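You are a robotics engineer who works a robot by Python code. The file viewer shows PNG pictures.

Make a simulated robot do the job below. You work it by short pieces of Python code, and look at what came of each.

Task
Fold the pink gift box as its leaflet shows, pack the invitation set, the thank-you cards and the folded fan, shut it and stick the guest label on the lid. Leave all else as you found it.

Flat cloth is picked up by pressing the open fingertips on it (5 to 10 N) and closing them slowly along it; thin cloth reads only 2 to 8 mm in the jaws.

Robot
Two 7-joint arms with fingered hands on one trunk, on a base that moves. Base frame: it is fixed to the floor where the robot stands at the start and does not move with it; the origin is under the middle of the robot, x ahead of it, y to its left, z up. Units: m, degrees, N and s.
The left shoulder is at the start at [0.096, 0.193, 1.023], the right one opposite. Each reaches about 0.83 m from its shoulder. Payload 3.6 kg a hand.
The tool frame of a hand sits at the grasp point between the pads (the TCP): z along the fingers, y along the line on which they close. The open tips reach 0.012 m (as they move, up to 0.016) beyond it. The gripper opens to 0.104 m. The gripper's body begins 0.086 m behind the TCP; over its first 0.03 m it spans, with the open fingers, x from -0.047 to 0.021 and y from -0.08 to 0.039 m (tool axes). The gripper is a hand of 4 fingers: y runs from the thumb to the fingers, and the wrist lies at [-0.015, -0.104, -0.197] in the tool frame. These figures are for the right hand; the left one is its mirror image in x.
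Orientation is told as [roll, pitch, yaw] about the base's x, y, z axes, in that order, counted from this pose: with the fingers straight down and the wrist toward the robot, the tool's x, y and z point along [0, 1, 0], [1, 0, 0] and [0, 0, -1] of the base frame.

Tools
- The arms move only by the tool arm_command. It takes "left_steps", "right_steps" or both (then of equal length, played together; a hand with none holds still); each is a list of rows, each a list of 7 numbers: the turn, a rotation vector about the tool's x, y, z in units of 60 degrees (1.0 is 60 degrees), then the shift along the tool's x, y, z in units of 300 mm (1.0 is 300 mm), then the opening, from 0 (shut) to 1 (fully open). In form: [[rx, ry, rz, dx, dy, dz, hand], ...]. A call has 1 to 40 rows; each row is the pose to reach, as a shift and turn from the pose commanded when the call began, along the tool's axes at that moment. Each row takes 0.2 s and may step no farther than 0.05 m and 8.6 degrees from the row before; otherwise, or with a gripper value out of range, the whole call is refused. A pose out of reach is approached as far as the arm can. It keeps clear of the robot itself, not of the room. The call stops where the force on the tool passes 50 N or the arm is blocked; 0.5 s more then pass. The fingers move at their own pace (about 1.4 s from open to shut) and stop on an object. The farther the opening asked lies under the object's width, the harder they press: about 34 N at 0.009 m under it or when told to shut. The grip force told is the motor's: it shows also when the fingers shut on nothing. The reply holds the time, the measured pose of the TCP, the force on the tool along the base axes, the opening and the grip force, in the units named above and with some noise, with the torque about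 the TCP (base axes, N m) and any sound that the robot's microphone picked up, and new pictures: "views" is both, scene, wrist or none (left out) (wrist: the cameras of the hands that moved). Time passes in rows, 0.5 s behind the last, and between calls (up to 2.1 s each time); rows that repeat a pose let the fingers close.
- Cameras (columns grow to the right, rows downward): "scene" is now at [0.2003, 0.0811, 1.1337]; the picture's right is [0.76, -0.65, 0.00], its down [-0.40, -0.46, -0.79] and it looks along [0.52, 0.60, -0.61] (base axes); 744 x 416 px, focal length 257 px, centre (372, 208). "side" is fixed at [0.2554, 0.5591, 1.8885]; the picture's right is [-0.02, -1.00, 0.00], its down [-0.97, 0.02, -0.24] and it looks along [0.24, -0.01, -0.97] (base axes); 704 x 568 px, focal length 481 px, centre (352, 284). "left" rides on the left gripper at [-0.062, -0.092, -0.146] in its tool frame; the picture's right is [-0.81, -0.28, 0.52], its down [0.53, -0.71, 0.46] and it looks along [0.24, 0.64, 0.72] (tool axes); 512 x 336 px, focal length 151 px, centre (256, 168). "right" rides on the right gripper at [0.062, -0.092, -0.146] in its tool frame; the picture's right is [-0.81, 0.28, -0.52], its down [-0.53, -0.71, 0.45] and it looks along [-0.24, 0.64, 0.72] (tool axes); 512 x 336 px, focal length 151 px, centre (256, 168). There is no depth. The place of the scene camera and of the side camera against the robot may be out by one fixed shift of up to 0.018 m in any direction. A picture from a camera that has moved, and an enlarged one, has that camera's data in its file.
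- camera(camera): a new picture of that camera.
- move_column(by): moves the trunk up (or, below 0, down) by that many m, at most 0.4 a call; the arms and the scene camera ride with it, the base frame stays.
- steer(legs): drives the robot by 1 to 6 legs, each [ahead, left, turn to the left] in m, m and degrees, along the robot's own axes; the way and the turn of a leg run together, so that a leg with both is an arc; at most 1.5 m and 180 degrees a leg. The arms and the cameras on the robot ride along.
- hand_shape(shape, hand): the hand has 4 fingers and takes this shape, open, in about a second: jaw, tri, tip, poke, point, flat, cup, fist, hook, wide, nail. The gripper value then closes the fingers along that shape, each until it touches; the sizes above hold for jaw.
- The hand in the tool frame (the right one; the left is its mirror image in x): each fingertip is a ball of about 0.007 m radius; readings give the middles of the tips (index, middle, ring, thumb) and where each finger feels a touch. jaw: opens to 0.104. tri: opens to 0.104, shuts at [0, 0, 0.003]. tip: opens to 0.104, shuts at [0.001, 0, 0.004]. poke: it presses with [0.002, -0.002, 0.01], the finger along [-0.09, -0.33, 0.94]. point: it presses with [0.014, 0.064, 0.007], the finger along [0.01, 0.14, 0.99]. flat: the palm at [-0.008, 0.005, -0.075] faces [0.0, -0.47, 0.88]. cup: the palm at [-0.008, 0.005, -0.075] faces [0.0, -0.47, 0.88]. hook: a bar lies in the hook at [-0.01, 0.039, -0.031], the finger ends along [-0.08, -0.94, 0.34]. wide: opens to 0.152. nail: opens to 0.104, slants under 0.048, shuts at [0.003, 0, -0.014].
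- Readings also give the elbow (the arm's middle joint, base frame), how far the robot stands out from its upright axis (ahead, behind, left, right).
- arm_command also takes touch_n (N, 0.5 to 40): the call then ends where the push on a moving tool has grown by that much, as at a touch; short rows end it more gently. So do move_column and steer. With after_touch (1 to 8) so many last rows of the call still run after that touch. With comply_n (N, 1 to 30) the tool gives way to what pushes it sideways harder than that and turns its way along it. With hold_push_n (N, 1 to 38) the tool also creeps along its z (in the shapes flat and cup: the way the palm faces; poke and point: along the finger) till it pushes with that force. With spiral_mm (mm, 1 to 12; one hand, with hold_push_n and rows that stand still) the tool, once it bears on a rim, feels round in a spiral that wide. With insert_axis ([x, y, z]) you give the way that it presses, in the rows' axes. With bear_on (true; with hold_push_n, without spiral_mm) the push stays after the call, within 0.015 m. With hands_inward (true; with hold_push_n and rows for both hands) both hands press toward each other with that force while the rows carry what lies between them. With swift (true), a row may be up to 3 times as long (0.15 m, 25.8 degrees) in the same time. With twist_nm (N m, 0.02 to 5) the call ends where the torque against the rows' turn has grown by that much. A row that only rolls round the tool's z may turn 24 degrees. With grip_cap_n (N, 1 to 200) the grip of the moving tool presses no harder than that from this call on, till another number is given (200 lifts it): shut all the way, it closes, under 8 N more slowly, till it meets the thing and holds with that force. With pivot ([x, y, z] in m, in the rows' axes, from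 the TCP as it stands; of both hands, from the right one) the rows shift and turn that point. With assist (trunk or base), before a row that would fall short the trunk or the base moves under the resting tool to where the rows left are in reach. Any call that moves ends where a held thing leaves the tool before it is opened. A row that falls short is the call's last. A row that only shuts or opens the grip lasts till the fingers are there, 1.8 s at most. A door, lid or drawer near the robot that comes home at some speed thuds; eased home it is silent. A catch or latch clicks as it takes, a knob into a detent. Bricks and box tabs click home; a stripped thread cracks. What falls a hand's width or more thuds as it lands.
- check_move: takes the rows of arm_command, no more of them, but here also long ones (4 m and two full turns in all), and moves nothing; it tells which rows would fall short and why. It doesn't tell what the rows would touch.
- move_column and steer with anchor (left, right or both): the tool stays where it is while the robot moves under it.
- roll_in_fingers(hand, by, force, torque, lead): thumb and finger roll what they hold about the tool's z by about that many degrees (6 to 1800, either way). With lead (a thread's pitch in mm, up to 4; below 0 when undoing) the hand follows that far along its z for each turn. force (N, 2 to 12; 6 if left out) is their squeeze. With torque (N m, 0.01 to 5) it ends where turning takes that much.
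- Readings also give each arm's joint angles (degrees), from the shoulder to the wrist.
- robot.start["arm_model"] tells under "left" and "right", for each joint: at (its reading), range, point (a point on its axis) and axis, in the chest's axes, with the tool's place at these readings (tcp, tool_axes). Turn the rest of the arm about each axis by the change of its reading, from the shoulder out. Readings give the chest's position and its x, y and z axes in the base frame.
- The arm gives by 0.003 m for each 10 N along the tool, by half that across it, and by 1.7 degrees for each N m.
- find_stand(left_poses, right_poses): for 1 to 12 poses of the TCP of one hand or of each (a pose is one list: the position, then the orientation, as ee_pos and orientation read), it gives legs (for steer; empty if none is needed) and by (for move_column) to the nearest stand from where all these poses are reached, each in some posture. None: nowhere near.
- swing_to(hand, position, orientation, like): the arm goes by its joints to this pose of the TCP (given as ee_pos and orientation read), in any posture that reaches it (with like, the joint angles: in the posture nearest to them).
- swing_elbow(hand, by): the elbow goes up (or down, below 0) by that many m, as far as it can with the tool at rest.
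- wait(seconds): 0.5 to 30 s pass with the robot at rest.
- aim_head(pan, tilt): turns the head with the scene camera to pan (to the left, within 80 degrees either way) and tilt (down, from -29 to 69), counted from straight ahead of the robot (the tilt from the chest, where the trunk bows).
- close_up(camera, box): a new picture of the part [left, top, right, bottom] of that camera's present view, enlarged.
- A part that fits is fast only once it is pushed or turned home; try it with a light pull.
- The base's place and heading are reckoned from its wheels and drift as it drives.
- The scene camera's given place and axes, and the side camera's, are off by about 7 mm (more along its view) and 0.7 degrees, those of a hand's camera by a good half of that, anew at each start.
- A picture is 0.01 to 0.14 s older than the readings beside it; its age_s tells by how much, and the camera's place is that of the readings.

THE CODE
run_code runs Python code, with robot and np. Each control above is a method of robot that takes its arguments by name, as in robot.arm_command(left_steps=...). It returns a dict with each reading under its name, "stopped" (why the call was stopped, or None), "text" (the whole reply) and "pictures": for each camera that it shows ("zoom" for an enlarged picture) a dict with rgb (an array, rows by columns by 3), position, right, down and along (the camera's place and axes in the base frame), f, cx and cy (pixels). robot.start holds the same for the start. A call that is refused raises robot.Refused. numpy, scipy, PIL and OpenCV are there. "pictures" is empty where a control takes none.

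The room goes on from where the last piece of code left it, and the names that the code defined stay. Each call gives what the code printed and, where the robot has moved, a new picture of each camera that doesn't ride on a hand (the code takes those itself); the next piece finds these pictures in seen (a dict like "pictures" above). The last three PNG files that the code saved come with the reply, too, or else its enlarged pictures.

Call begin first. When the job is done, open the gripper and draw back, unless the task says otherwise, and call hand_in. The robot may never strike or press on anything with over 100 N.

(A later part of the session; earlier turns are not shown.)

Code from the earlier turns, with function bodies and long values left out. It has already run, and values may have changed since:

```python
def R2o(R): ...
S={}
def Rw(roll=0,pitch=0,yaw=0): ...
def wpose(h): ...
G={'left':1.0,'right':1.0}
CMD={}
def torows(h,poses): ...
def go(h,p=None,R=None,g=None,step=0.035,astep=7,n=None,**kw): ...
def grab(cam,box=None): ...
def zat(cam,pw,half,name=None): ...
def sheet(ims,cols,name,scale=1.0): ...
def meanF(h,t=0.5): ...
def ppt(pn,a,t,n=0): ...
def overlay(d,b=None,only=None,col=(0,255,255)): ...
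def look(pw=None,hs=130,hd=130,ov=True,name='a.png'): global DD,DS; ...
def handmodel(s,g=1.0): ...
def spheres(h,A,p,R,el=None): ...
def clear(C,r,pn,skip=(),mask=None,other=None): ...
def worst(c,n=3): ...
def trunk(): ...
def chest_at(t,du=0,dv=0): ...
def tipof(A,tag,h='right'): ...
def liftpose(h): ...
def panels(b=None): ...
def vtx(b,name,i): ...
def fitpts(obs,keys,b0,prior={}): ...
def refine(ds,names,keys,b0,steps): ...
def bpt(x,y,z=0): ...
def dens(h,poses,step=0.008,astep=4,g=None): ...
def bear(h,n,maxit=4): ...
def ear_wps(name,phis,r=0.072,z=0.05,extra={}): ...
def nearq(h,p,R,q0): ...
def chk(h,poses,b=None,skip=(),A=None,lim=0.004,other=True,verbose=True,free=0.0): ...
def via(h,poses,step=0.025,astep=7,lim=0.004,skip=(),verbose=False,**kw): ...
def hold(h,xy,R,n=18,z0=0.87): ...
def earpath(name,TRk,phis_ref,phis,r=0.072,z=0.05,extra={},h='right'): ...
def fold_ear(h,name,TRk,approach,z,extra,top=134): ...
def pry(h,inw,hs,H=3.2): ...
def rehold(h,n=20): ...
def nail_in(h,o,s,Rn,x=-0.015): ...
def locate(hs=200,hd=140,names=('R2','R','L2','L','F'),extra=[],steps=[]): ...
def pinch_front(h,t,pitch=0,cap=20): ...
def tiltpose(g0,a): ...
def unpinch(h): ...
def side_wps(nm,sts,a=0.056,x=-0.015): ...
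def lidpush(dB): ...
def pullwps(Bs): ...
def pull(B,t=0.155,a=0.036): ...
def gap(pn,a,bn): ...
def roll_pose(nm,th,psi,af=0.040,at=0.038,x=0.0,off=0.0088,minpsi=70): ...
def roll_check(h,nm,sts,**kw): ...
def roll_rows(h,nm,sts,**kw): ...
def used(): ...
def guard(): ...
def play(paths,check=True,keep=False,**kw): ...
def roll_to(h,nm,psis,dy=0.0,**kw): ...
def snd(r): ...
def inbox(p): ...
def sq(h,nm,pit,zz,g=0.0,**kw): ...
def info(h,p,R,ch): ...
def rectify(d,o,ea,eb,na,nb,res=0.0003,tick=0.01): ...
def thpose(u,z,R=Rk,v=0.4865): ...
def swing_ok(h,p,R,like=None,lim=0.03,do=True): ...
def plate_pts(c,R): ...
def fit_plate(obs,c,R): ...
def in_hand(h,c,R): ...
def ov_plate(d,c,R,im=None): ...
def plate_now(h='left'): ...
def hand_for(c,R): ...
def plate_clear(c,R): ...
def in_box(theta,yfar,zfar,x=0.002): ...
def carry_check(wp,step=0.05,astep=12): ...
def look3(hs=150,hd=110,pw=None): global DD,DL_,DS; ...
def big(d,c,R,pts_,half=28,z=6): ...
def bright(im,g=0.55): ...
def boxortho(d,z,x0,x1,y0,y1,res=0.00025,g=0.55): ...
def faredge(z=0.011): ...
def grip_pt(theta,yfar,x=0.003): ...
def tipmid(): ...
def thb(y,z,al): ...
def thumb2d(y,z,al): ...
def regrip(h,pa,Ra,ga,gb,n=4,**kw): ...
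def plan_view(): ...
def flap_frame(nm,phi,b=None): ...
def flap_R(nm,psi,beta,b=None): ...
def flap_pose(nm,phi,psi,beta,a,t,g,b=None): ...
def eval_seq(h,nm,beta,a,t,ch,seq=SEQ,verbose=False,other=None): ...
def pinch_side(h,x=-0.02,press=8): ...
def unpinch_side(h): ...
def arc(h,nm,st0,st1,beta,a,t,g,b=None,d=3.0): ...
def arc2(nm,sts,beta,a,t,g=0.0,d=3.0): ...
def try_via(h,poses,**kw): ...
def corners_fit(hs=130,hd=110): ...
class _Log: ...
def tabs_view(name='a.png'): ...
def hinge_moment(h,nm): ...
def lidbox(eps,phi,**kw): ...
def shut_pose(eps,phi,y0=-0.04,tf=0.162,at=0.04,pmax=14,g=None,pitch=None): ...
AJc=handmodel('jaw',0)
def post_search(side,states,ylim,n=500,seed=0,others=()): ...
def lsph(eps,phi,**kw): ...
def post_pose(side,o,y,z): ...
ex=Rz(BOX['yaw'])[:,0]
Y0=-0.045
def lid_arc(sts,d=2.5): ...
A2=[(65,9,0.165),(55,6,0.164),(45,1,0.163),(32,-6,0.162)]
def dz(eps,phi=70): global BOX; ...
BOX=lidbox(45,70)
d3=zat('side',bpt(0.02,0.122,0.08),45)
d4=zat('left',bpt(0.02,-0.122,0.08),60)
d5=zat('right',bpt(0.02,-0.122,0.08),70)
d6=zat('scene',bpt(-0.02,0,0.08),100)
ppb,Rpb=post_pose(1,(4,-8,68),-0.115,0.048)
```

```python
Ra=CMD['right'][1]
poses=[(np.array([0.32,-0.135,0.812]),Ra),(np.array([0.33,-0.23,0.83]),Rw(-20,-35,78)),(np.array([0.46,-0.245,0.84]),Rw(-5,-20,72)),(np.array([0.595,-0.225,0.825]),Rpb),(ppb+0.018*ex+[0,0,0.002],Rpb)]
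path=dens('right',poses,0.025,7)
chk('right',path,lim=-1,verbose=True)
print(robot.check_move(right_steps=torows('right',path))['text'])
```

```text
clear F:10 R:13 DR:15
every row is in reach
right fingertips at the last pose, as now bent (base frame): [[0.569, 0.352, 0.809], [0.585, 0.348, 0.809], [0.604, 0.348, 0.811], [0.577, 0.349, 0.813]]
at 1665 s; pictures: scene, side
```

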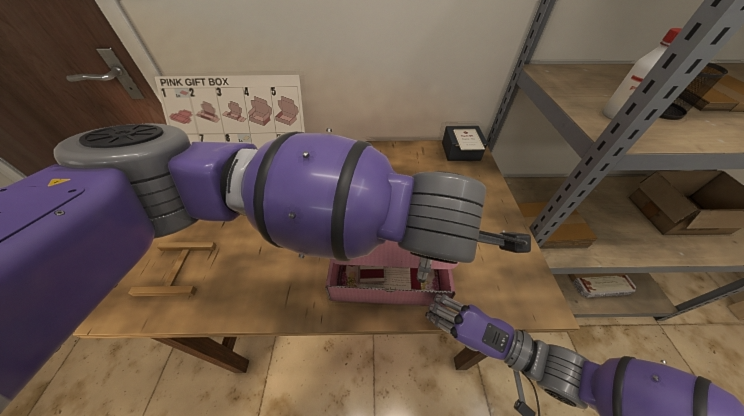

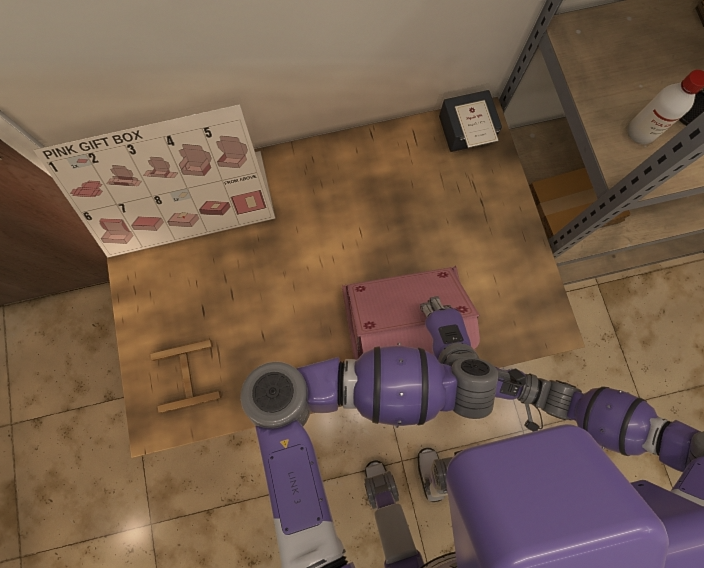

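```python
r=play({'right':path},keep=True,touch_n=8)
print(wpose('right')[0],S['right_joint angles'],meanF('right'),meanF('left'))
look(pw=[BOX['u']+0.03,BOX['v']-0.05,0.84],hs=150,hd=110,ov=True)
```

```text
[ 0.5928 -0.1569  0.8121] [86.2, 26.3, -96.1, 34.7, -36.2, 52.7, 92.3] [-0.0328  0.0377 -0.31  ] [ 0.3757 -0.4896  0.5   ]
at 1688 s; pictures: scene, side, a.png
```

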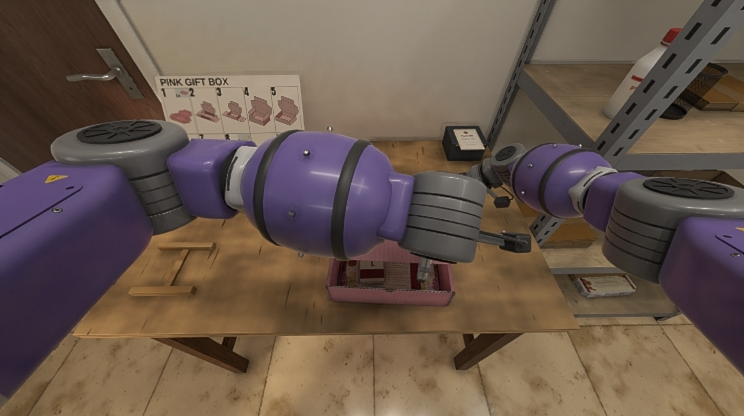

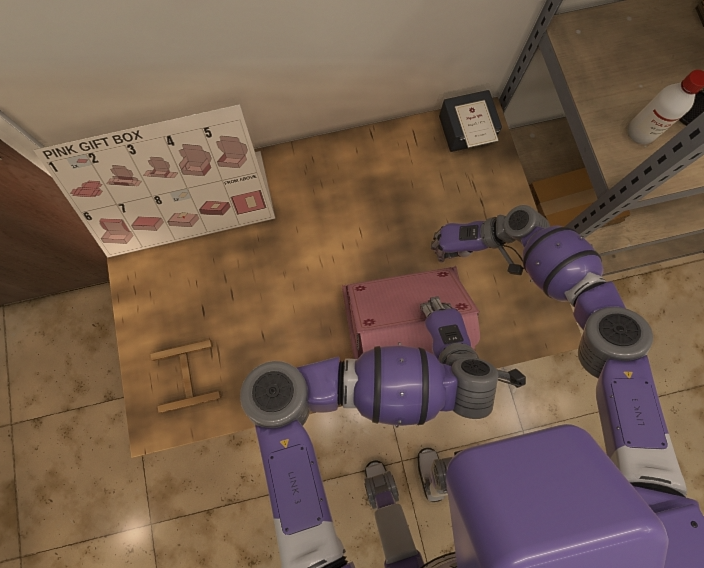

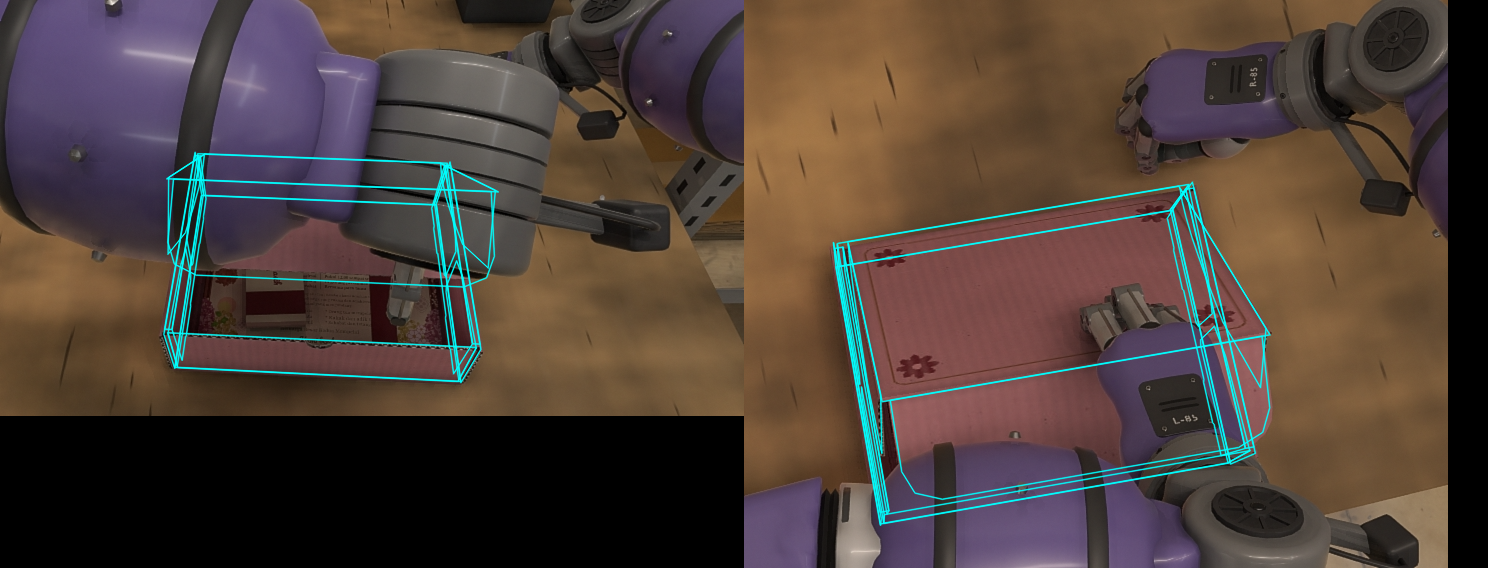

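```python
for y in (-0.085,-0.10,-0.115):
    p_,R_=post_pose(1,(4,-8,68),y,0.048)
    t=robot.check_move(right_steps=torows('right',[(p_+0.012*ex,R_),(p_-0.004*ex,R_)]))['text']
    C,rr,tg=spheres('right',AJc,p_,R_)
    print(y,p_,t[:120],worst(clear(C,rr,panels(lidbox(30,100))),4))
```

```text
-0.085 [ 0.5784 -0.1278  0.8105] every row is in reach
right fingertips at the last pose, as now bent (base frame): [[0.545, 0.379, 0.807], [0.561, 0.375 B:-1 lid:-0 DR:5 R2:7
-0.1 [ 0.5776 -0.1427  0.8105] every row is in reach
right fingertips at the last pose, as now bent (base frame): [[0.547, 0.364, 0.807], [0.563, 0.36, B:-1 lid:-0 DR:-0 BR:-0
-0.115 [ 0.5744 -0.1576  0.8105] every row is in reach
right fingertips at the last pose, as now bent (base frame): [[0.547, 0.349, 0.807], [0.564, 0.345 R:-1 B:-0 BR:1 R1:2
at 1690 s; pictures: scene, side
```

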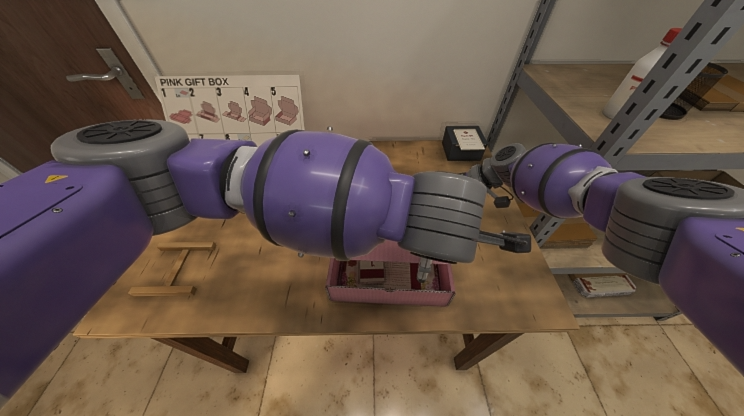

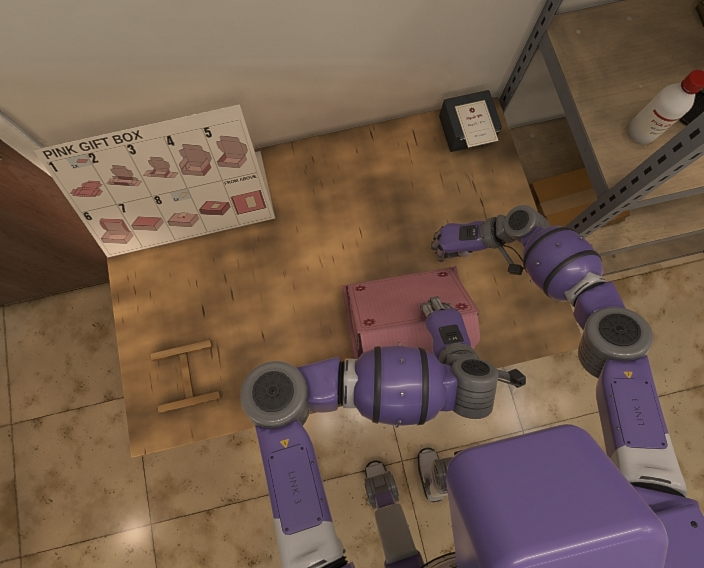

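```python
ppb,Rpb=post_pose(1,(4,-8,68),-0.085,0.042)
r=go('right',ppb+0.014*ex,Rpb,step=0.012,keep=True,touch_n=4)
r=go('right',ppb-0.001*ex,Rpb,step=0.002,keep=True,touch_n=1.5)
print(wpose('right')[0],ppb,meanF('right'))
r=play({'left':lid_arc(A2[2:4])},keep=True,touch_n=6)
print(meanF('left'),meanF('right'),wpose('left')[0])
BOX=lidbox(32,70)
d3=zat('side',bpt(0.0,0,0.08),90); d4=zat('left',bpt(-0.06,-0.10,0.08),70); d5=zat('right',bpt(0.02,-0.122,0.08),70); d6=zat('scene',bpt(-0.06,0,0.08),100)
sheet([overlay(d3),overlay(d6),bright(d4['rgb']),bright(d5['rgb'])],2,'a.png')
```

```text
[ 0.579  -0.1265  0.8041] [ 0.5795 -0.1278  0.8045] [-0.1369  0.1725  0.15  ]
[ 0.375  -0.1111  1.1   ] [ 0.2933 -0.0629  0.17  ] [ 0.3764 -0.0741  0.9272]
at 1702 s; pictures: scene, side, a.png
```

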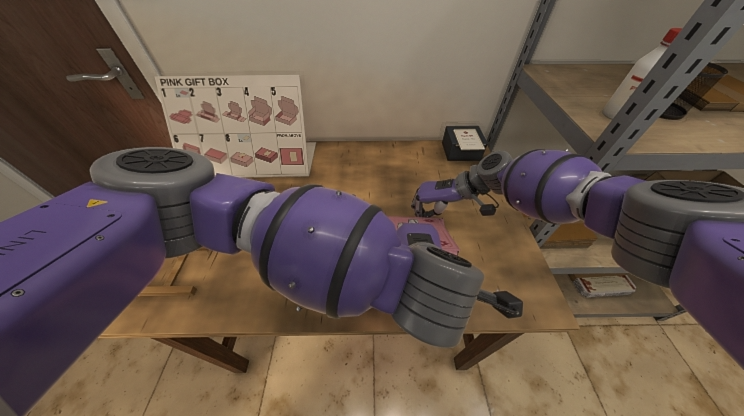

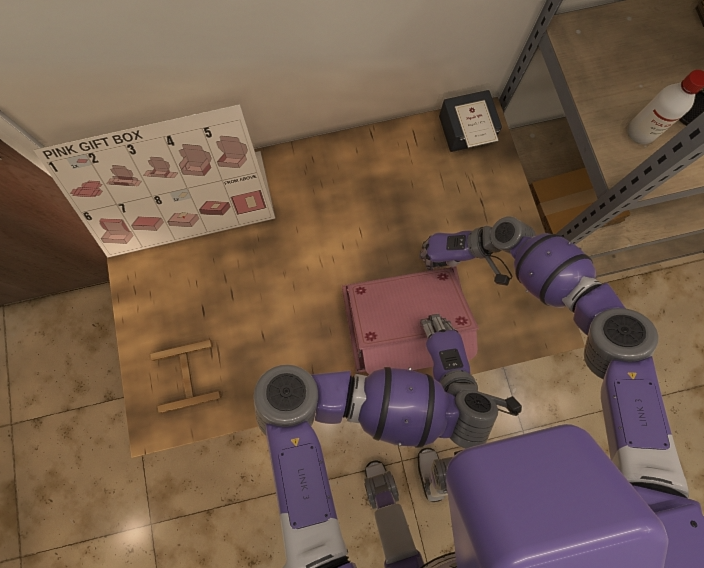

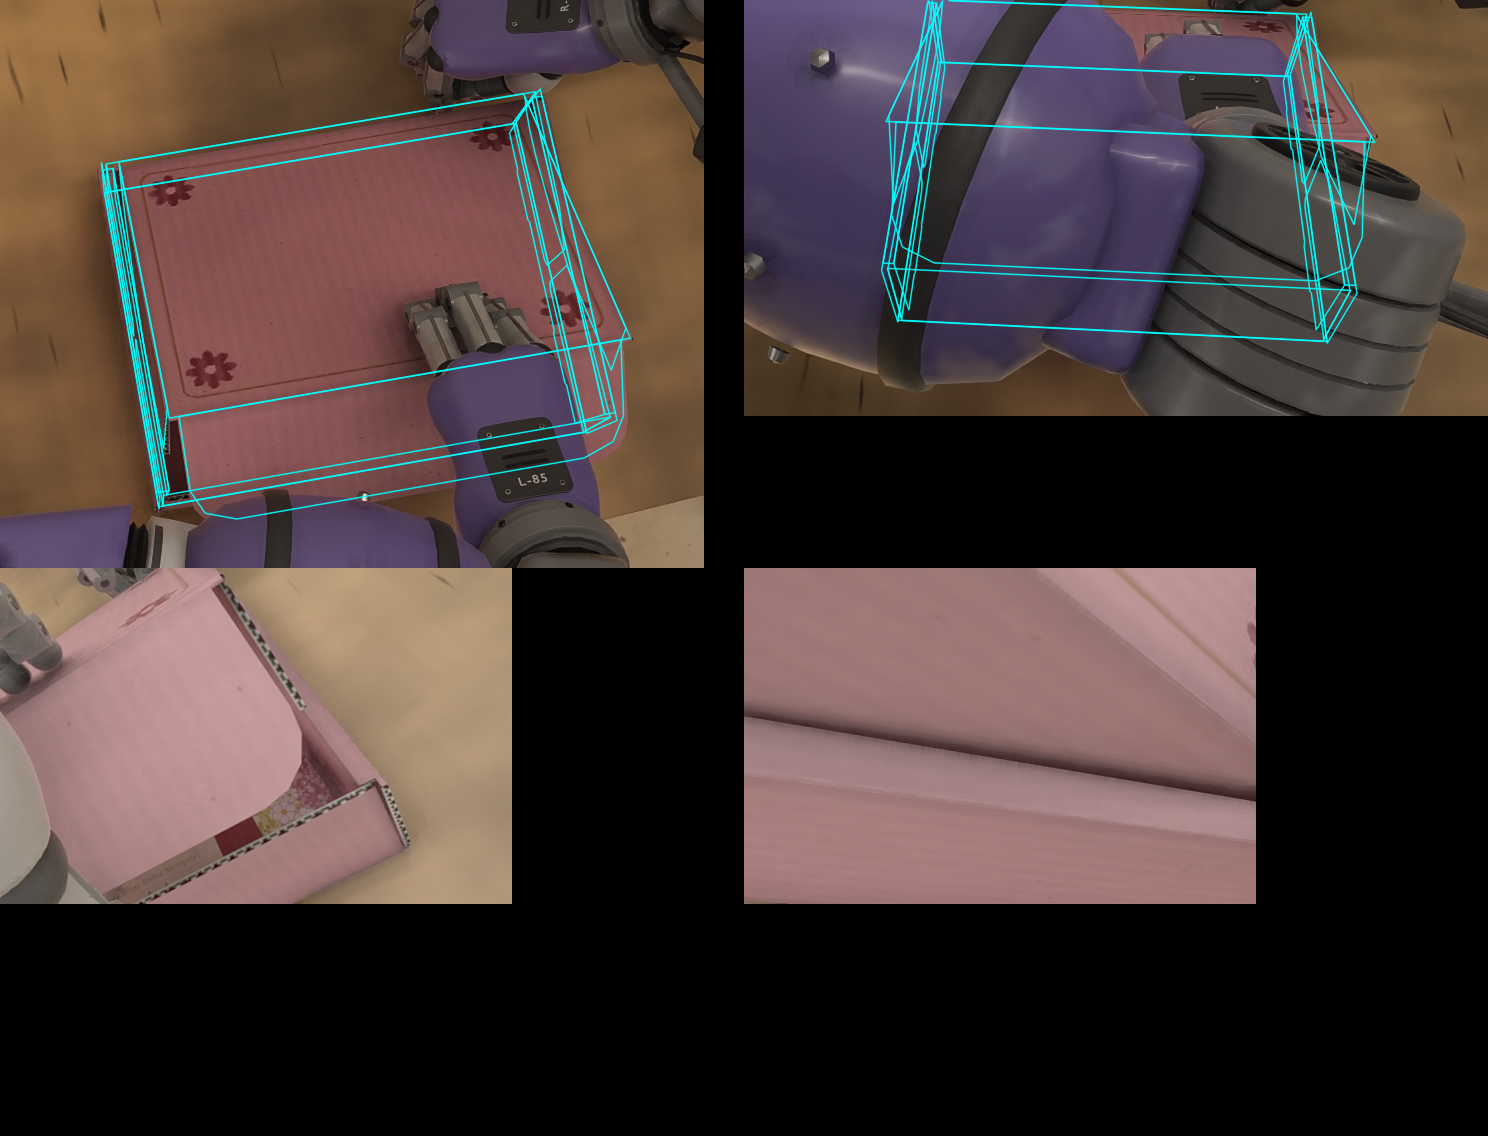

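```python
def vpath(sts,d=4,**kw):
    out=[]
    for s0,s1 in zip(sts,sts[1:]):
        s0=np.array(s0,float);s1=np.array(s1,float);n=int(max(abs(s1[0]-s0[0])/1.5,abs(s1[1]-s0[1])/d))+1
        for k in range(1,n+1):
            s=s0+(s1-s0)*k/n;out.append(shut_pose(s[0],s[1],y0=Y0,**kw))
    return out
print(CMD['left'][0],R2o(CMD['left'][1]),G['left'])
for e,ph in [(32,60),(32,70),(32,75),(30,90),(27,105),(24,106),(22,105),(19,104),(17,104),(14,100)]:
    p,R,g=shut_pose(e,ph,y0=Y0)
    pn=panels(lidbox(e,ph));C,rr,tg=spheres('left',handmodel('jaw',g),p,R)
    tip=inbox(ppt(pn['tuck'],0.068,0,-0.0015))
    print(e,ph,p.round(4),R2o(R).round(1),round(g,3),'tip x,z',tip[[0,2]].round(4),worst(clear(C,rr,pn),4))
```

```text
[ 0.3741 -0.0756  0.9266] [ 0.     -6.     -3.3769] 1.0
32 60 [ 0.3995 -0.0771  0.931 ] [ 0.  -3.1 -3.4] 0.509 tip x,z [-0.1249  0.1431] lid:0 tuck:1 DR:61 F:86
32 70 [ 0.4003 -0.0772  0.9276] [ 0.  -9.  -3.4] 0.492 tip x,z [-0.1186  0.133 ] lid:0 tuck:1 DR:61 F:79
32 75 [ 0.4009 -0.0772  0.9261] [  0.  -11.9  -3.4] 0.481 tip x,z [-0.1149  0.1284] lid:0 tuck:1 DR:61 F:76
30 90 [ 0.4007 -0.0772  0.916 ] [  0.  -23.   -3.4] 0.443 tip x,z [-0.1028  0.1099] lid:0 tuck:1 F:60 DR:61
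27 105 [ 0.4007 -0.0772  0.9041] [ -0.  -35.3  -3.4] 0.396 tip x,z [-0.0879  0.0931] lid:-0 tuck:1 F:45 DR:61
24 106 [ 0.3976 -0.077   0.8952] [  0.  -38.9  -3.4] 0.392 tip x,z [-0.0875  0.0832] lid:-0 tuck:1 F:34 DR:61
22 105 [ 0.3953 -0.0769  0.8894] [  0.  -40.3  -3.4] 0.396 tip x,z [-0.0889  0.0769] lid:-0 tuck:1 F:28 DR:61
19 104 [ 0.3925 -0.0767  0.8806] [ -0.  -42.6  -3.4] 0.399 tip x,z [-0.0901  0.0672] lid:-0 tuck:1 F:18 DR:61
17 104 [ 0.391  -0.0766  0.8745] [ -0.  -44.6  -3.4] 0.399 tip x,z [-0.0898  0.0607] lid:-0 tuck:1 F:11 DR:61
14 100 [ 0.3879 -0.0765  0.8657] [ -0.  -45.1  -3.4] 0.413 tip x,z [-0.0936  0.0512] lid:-0 tuck:1 F:3 DR:61
at 1702 s; pictures: none, as the robot has not moved
```

```python
pth=[shut_pose(32,70,y0=Y0,g=g_,pitch=-6-3*(1-g_)/0.5) for g_ in np.linspace(0.95,0.55,9)]
r=play({'left':pth},keep=True,touch_n=8)
print(meanF('left'),meanF('right'),S['left_opening'] if 'left_opening' in S else [k for k in S])
pth=[shut_pose(32,70,y0=Y0)]+vpath([(32,70),(32,75),(30,90)],d=5)
print([round(e[2],3) for e in pth])
r=play({'left':pth},keep=True,touch_n=12)
print(r['text'])
print(meanF('left'),meanF('right'))
BOX=lidbox(30,90)
def lk():
    d3=zat('side',bpt(0.0,0,0.08),90); d4=zat('left',bpt(-0.08,-0.08,0.09),70); d5=zat('right',bpt(-0.06,-0.122,0.10),60); d6=grab('left')
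    sheet([overlay(d3),bright(d6['rgb']),overlay(d4),overlay(d5)],2,'a.png')
lk()
```

```text
[-0.644 -0.046  0.47 ] [ 0.0217  0.4351 -0.13  ] ['stopped', 'time', 'left_ee_pos', 'left_orientation', 'left_force', 'left_mean force', 'left_moment', 'left_grip_width', 'left_gripper_force', 'left_shape', 'left_fingertips', 'left_joint angles', 'left_elbow', 'right_ee_pos', 'right_orientation', 'right_force', 'right_mean force', 'right_moment', 'right_grip_width', 'right_gripper_force', 'right_shape', 'right_fingertips', 'right_joint angles', 'right_elbow', 'trunk travel left (down, up)', 'robot x, y, heading', 'stands out', 'chest position', 'chest axes', 'head pan, tilt', 'text', 'right hand out of reach, approached as far as the arm can', "right joints allow a turn about the tool's z of", "left joints allow a turn about the tool's z of", 'right_touch', 'stopped in row 11 (right hand)', 'stopped in row 8 (right hand)', 'stopped in row 9 (right hand)', 'left_touch', 'stopped in row 16 (left hand)', 'left_still pressing with', 'stopped in row 19 (right hand)', 'stopped in row 16 (right hand)', 'stopped in row 11 (left hand)', 'stopped in row 15 (left hand)', 'stopped in row 13 (left hand)', 'stopped in row 15 (right hand)', 'stopped in row 24 (right hand)', 'stopped in row 12 (left hand)', 'stopped in row 14 (right hand)', 'stopped in row 21 (left hand)', 'stopped in row 7 (left hand)', 'stopped in row 14 (left hand)', 'stopped in row 2 (right hand)', 'heard', 'stopped in row 8 (left hand)', 'stopped in row 18 (left hand)']
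[np.float64(0.492), np.float64(0.487), np.float64(0.481), np.float64(0.473), np.float64(0.464), np.float64(0.454), np.float64(0.443)]
time: 1709.4
left_ee_pos: [0.3714, 0.3878, 0.9178]
left_orientation: [0.1, -22.7, 8.5]
left_force: [-0.3, 0.2, 0.9]
left_moment: [-0.01, 0.04, 0.0]
left_grip_width: 0.0595
left_gripper_force: 5.0
left_shape: jaw
left_fingertips: [[-0.0056, 0.0366, 0.0043], [0.0106, 0.038, 0.0045], [0.0267, 0.0347, -0.0003], [0.0, -0.0363, 0.0031]]
left_touch: [[-0.0057, 0.0321, 0.0066], -, [0.027, 0.0303, 0.0046], [0.0004, -0.0319, 0.0087]]
left_joint angles: [91.4, 6.7, -113.2, 117.8, 7.0, -104.3, 113.5]
left_elbow: [0.2507, 0.6526, 1.134]
right_ee_pos: [0.5559, 0.3766, 0.8043]
right_orientation: [3.7, -7.9, 80.4]
right_force: [1.8, -0.3, -0.1]
right_moment: [-0.03, 0.03, -0.05]
right_grip_width: 0.0002
right_gripper_force: 34.3
right_shape: jaw
right_fingertips: [[0.0068, 0.0023, 0.0048], [-0.0104, 0.0009, 0.0032], [-0.0288, 0.0036, -0.0001], [-0.0008, 0.0012, 0.0001]]
right_joint angles: [86.2, 28.2, -97.9, 44.5, -38.1, 45.5, 97.1]
right_elbow: [0.3283, 0.139, 1.1239]
left joints allow a turn about the tool's z of: [180.0, -50.0]
trunk travel left (down, up): [-0.472, 0.065]
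robot x, y, heading: [-0.037, 0.3791, 12.1]
stands out: [0.636, 0.26, 0.275, 0.394]
chest position: [-0.0109, 0.3902, 1.2511]
chest axes: [[0.9173, 0.1954, -0.347], [-0.2083, 0.9781, 0.0], [0.3394, 0.0723, 0.9379]]
head pan, tilt: [0.0, 50.0]
[-0.3548 -0.1285  1.    ] [ 0.1844  0.1446 -0.11  ]
at 1710 s; pictures: scene, side, a.png
```

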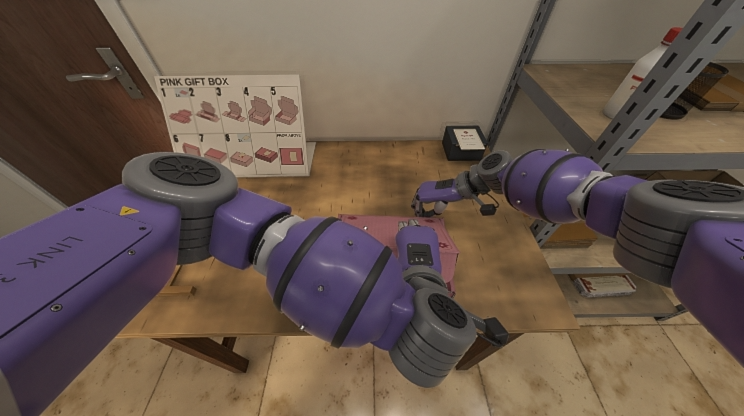

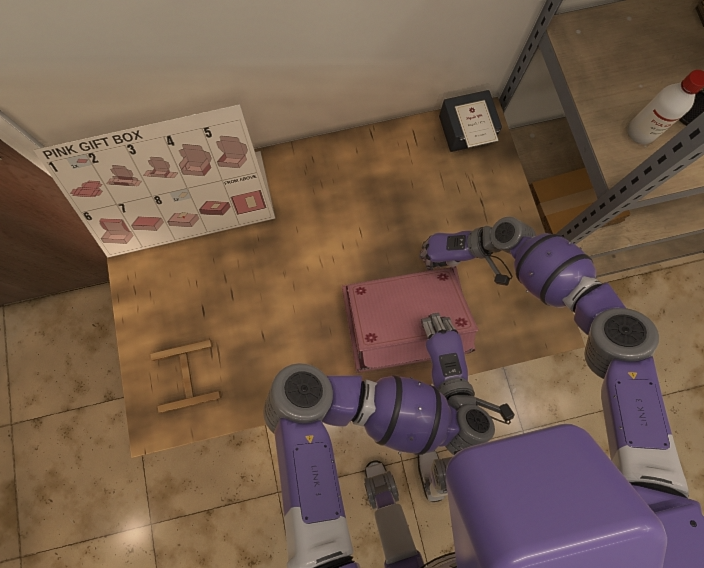

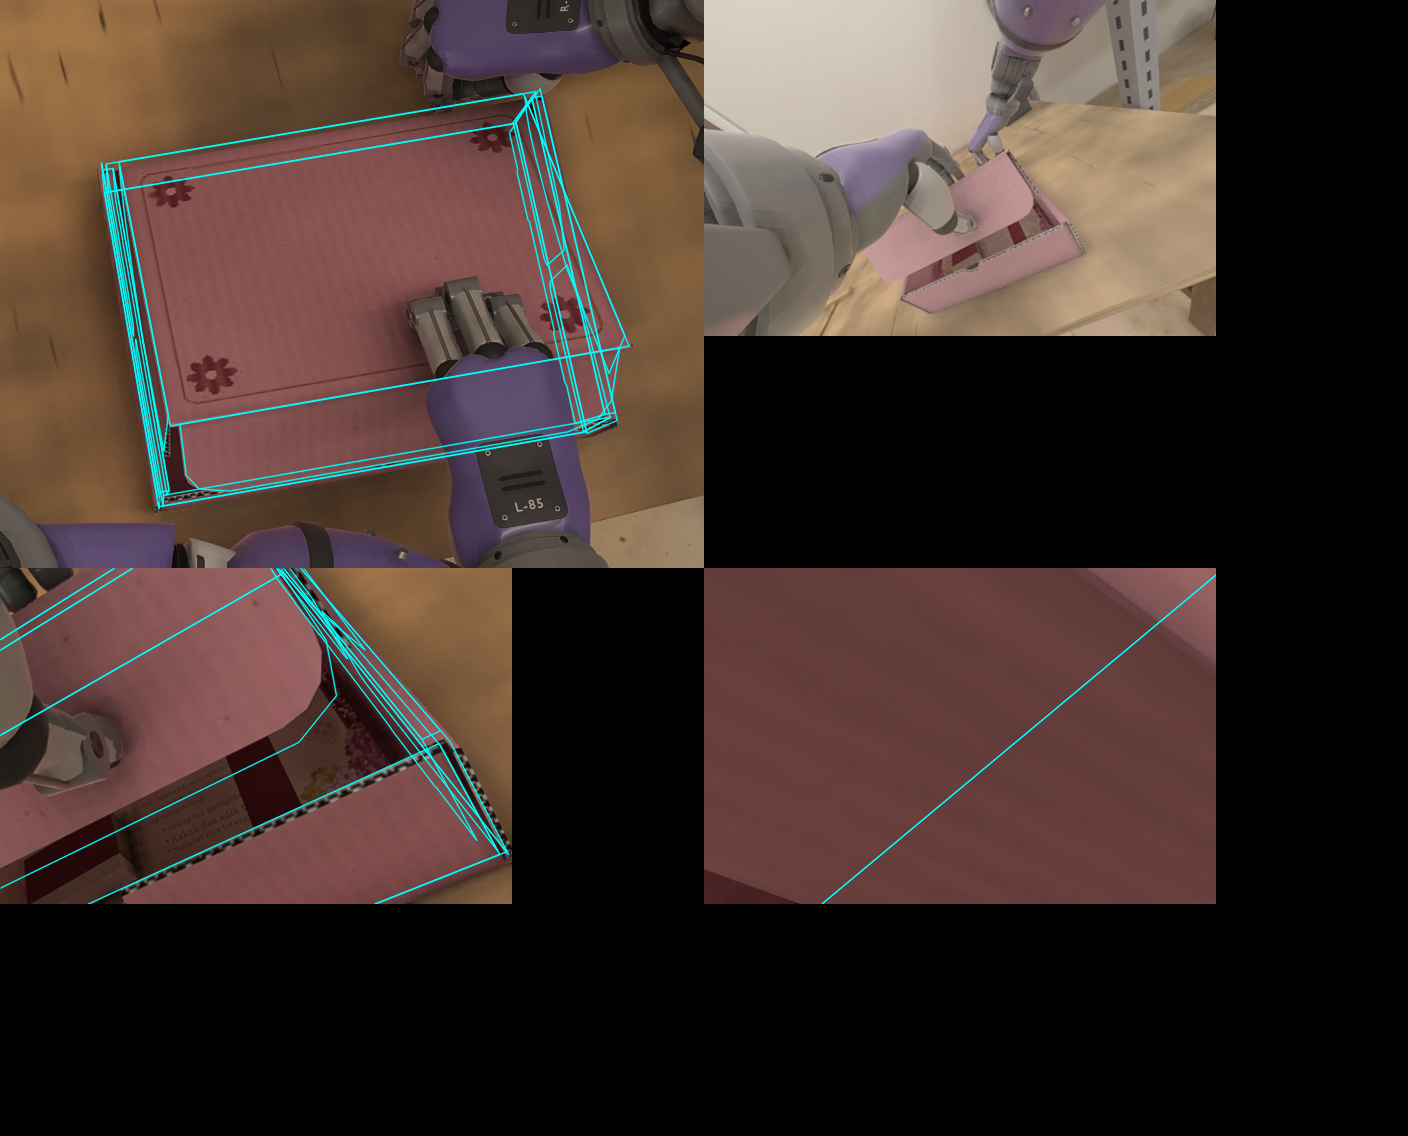

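```python
def tipsW(h):
    p,R=wpose(h);return p+np.array(S[h+'_fingertips'])@R.T
def lidstate(verbose=True):
    T=tipsW('left');B_=np.array([inbox(t) for t in T])
    from scipy.optimize import brentq
    def dl(e,pt):
        pn=panels(lidbox(e,90))['lid'];return -(pt-pn['o'])@pn['n']-0.0085
    es=[brentq(lambda e:dl(e,T[i]),-10,80) for i in range(3)];e=min(es)
    def dt(ph):
        pn=panels(lidbox(e,ph))['tuck'];return -(T[3]-pn['o'])@pn['n']-0.0085
    try: ph=brentq(dt,20,140)
    except Exception: ph=np.nan
    pn=panels(lidbox(e,ph))
    tf=(T[0]-pn['lid']['o'])@pn['lid']['a'];at=(T[3]-pn['tuck']['o'])@pn['tuck']['a']
    tip=inbox(ppt(pn['tuck'],0.068,0,-0.0015))
    if verbose: print('eps',np.round(es,1),'phi %.1f tf %.3f at %.3f'%(ph,tf,at),'tip x,z',tip[[0,2]].round(4),'w',S['left_grip_width'],'gf',S['left_gripper_force'],'FL',meanF('left').round(1),'FR',meanF('right').round(1))
    return e,ph
lidstate()
p,R=CMD['left']
r=play({'left':[(p,R,0.48)]*3},keep=True,grip_cap_n=10,touch_n=10)
lidstate()
```

```text
eps [31.4 31.3 32.5] phi 88.3 tf 0.162 at 0.043 tip x,z [-0.1037  0.1155] w 0.0489 gf 4.1 FL [-0.6  0.1  1.6] FR [-0.2 -0.2  0.3]
eps [31.2 31.2 31.9] phi 88.3 tf 0.162 at 0.042 tip x,z [-0.1037  0.1151] w 0.0488 gf 0.0 FL [-1.9 -0.   1.3] FR [-0.  -0.1 -0.1]
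at 1714 s; pictures: scene, side
```

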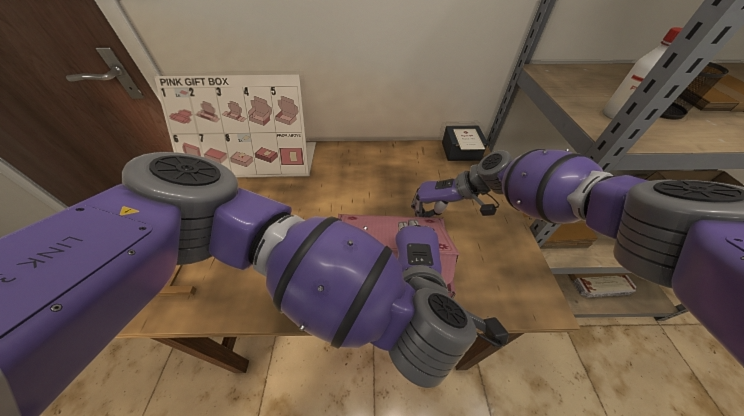

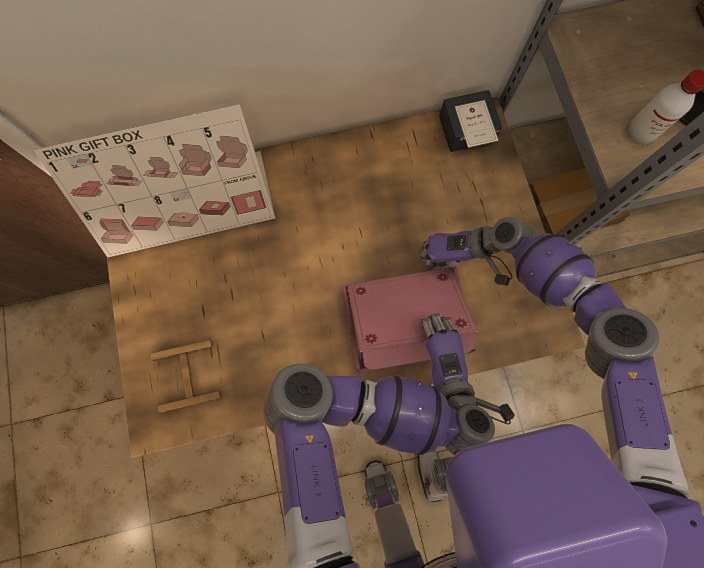

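```python
pth=vpath([(30,90),(26,104)],d=4)
pth=[(p,R,0.43 if i<2 else 0.395) for i,(p,R,g) in enumerate(pth)]
pth+= [pth[-1]]*2
r=play({'left':pth},keep=True,touch_n=12)
e,ph=lidstate()
BOX=lidbox(e,ph)
def lk():
    d3=zat('side',bpt(0.0,0,0.08),90); d4=zat('left',bpt(-0.09,-0.07,0.08),70); d6=grab('left')
    sheet([overlay(d3),bright(d3['rgb']),overlay(d4),bright(d4['rgb'])],2,'a.png')
lk()
```

```text
eps [26.1 26.  26. ] phi 104.4 tf 0.162 at 0.040 tip x,z [-0.0889  0.0899] w 0.0419 gf 1.9 FL [-3.4 -0.2  2. ] FR [ 1.7 -0.1  0. ]
at 1716 s; pictures: scene, side, a.png
```

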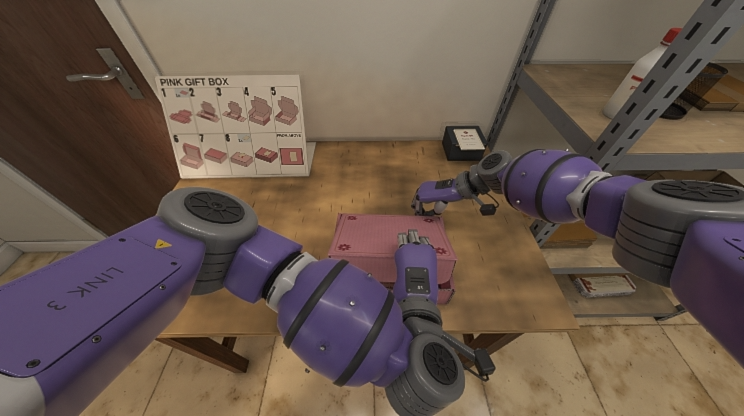

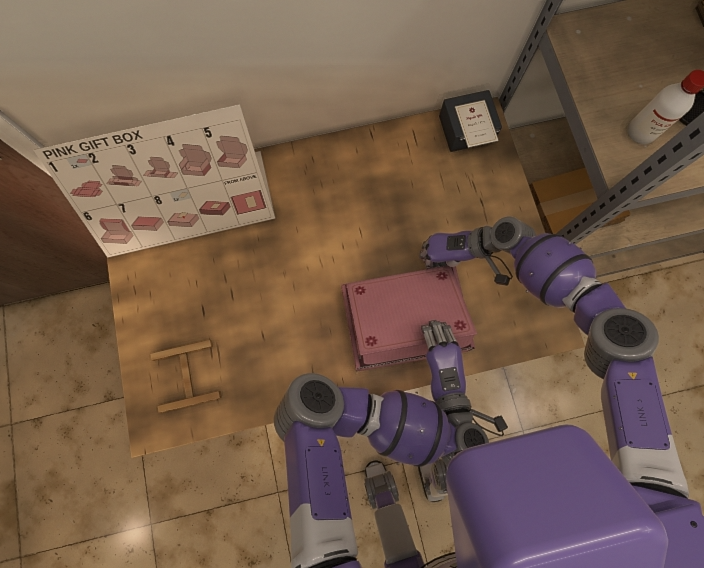

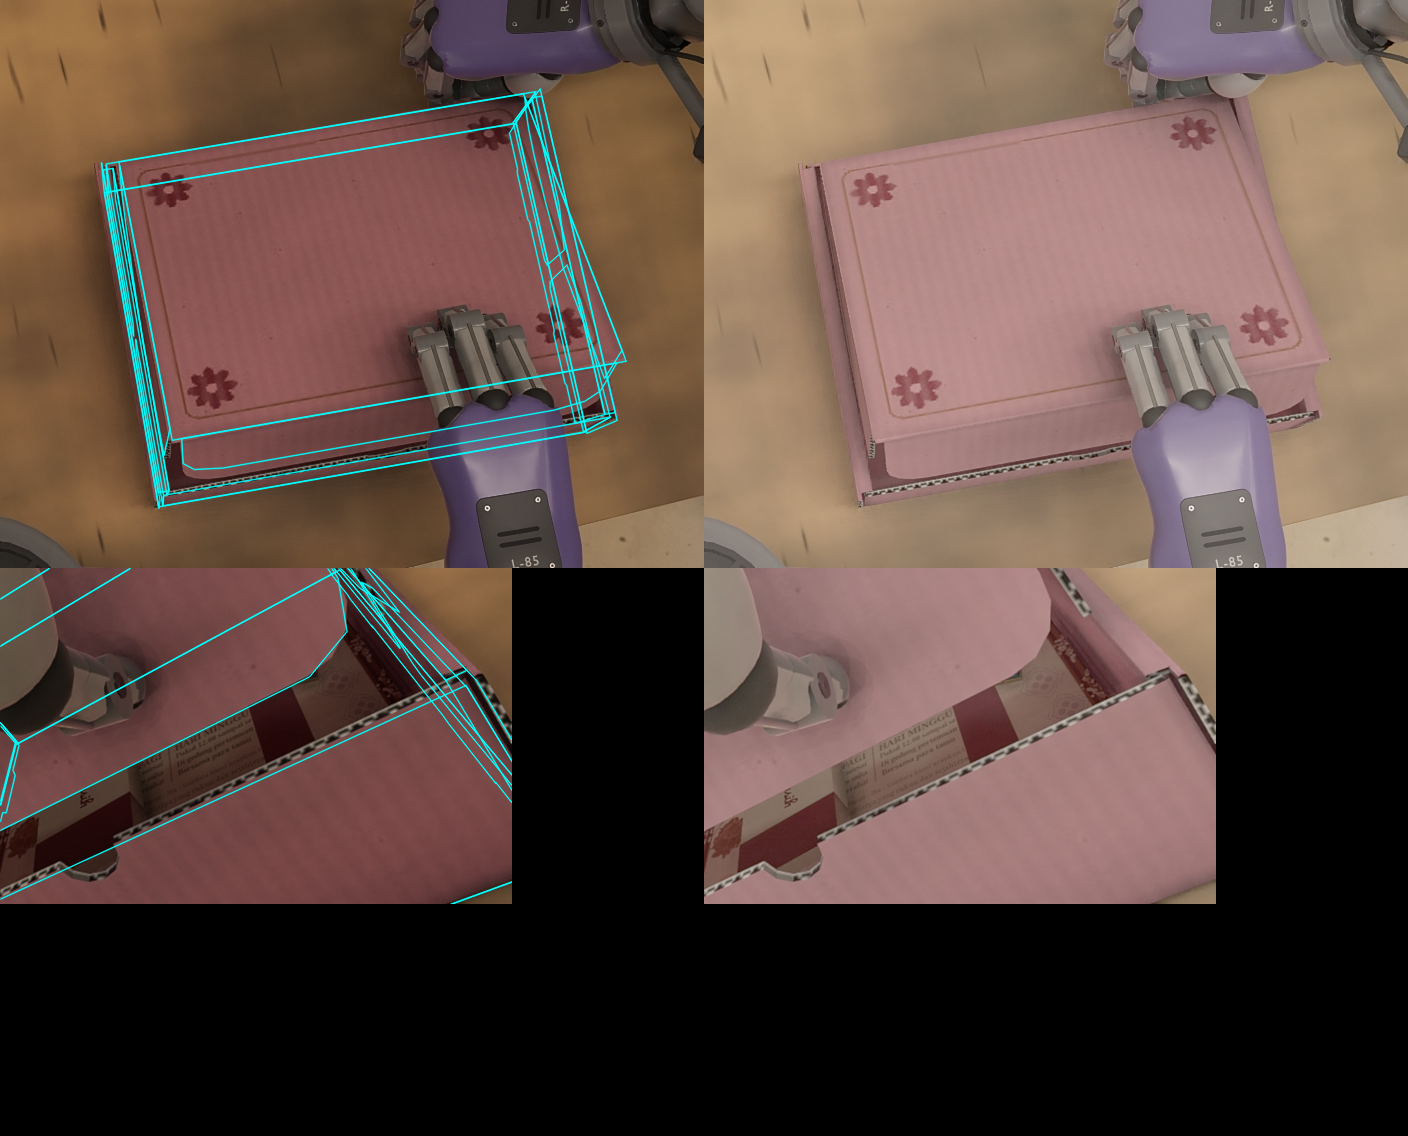

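```python
pth=[(p,R,0.395) for p,R,g in vpath([(26,104),(23,107),(20,106),(17.5,104)],d=2)]
r=play({'left':pth},keep=True,touch_n=6)
e,ph=lidstate()
BOX=lidbox(e,ph)
lk()
```

```text
stopped: stopped in row 1 (left hand): the held thing left the tool; the commanded pose is now the measured one
eps [26.3 26.3 27. ] phi 102.4 tf 0.162 at 0.041 tip x,z [-0.0912  0.0916] w 0.0427 gf 0.0 FL [-2.7  0.3  0.8] FR [ 1.2 -0.2  0.4]
at 1718 s; pictures: scene, side, a.png
```

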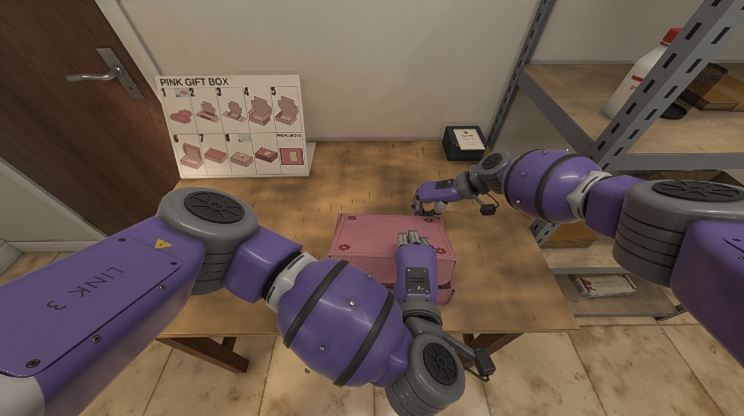

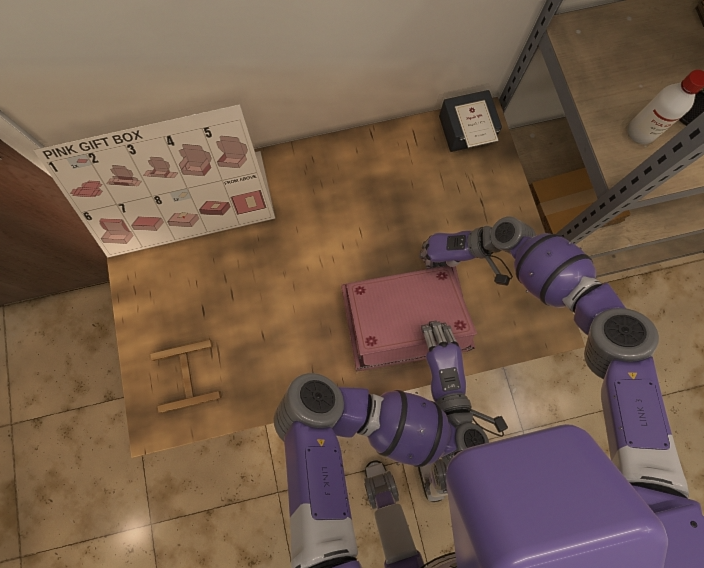

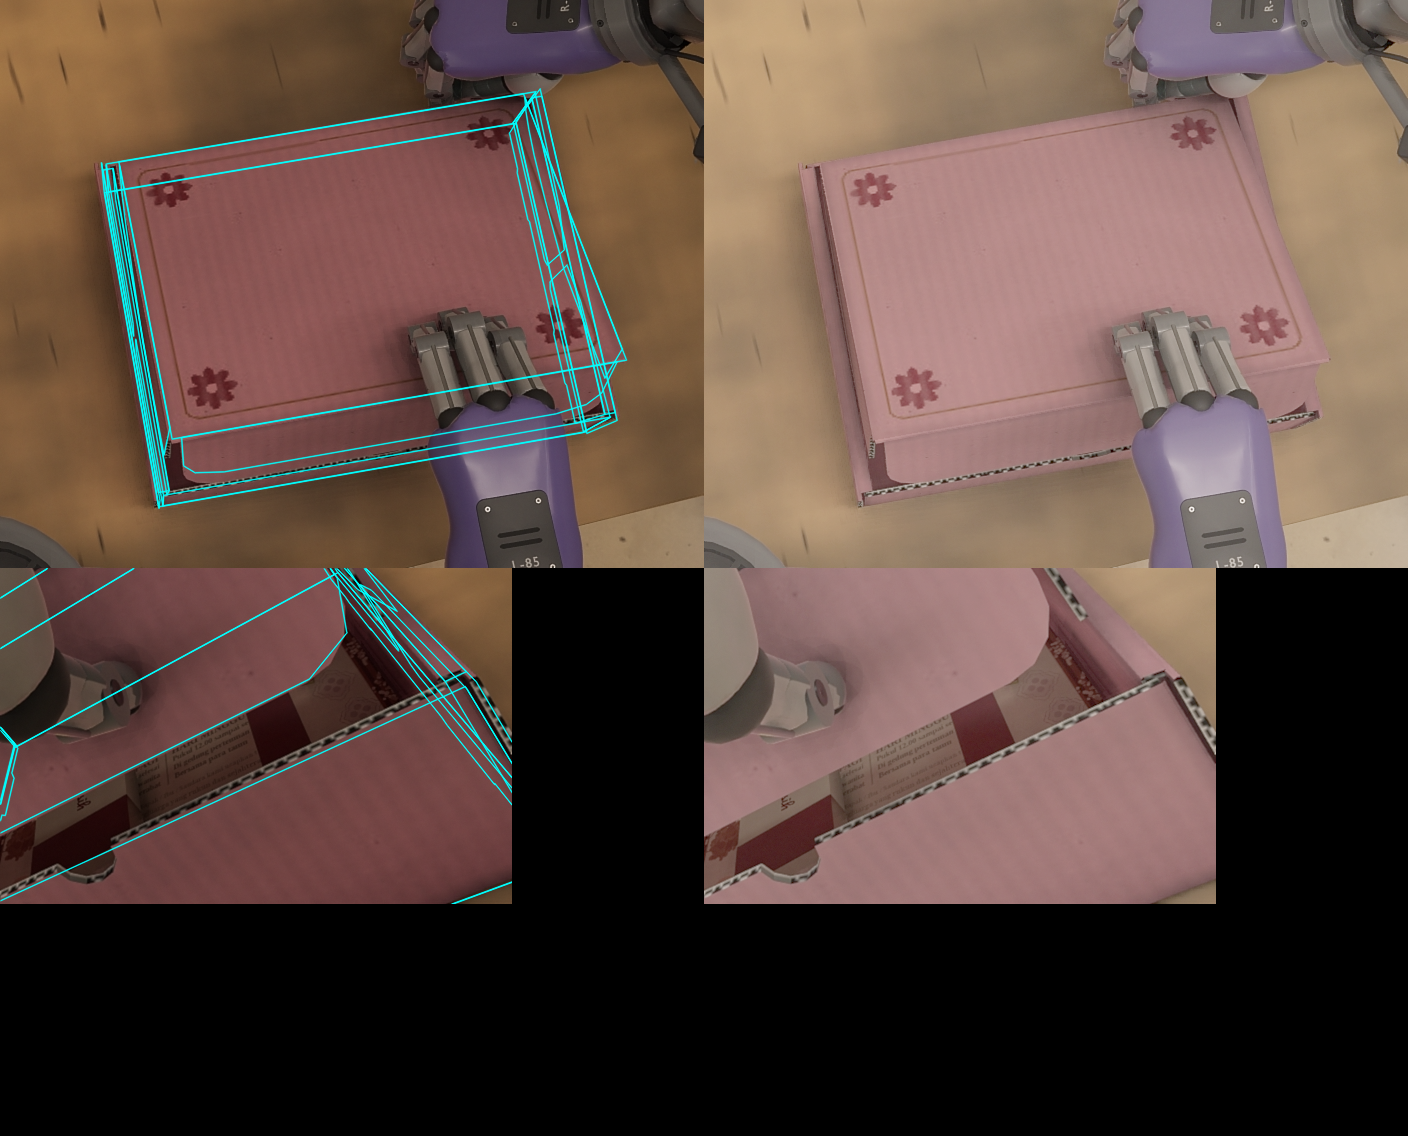

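```python
pth=[(p,R,0.395) for p,R,g in vpath([(26,103),(25,106),(23,108)],d=2)]
r=play({'left':pth},keep=True,touch_n=6)
e,ph=lidstate()
BOX=lidbox(e,ph)
def lk():
    d3=zat('side',bpt(-0.09,0.06,0.08),40); d5=zat('side',bpt(-0.09,-0.08,0.08),40); d4=zat('left',bpt(-0.09,-0.07,0.08),70); d6=grab('left')
    sheet([bright(d3['rgb']),bright(d5['rgb']),bright(d6['rgb']),bright(d4['rgb'])],2,'a.png')
lk()
```

```text
eps [22.6 23.2 23.8] phi 104.4 tf 0.164 at 0.038 tip x,z [-0.0896  0.079 ] w 0.0412 gf 0.1 FL [-2.9 -0.4  2.2] FR [ 1.2 -0.3  0.1]
at 1720 s; pictures: scene, side, a.png
```

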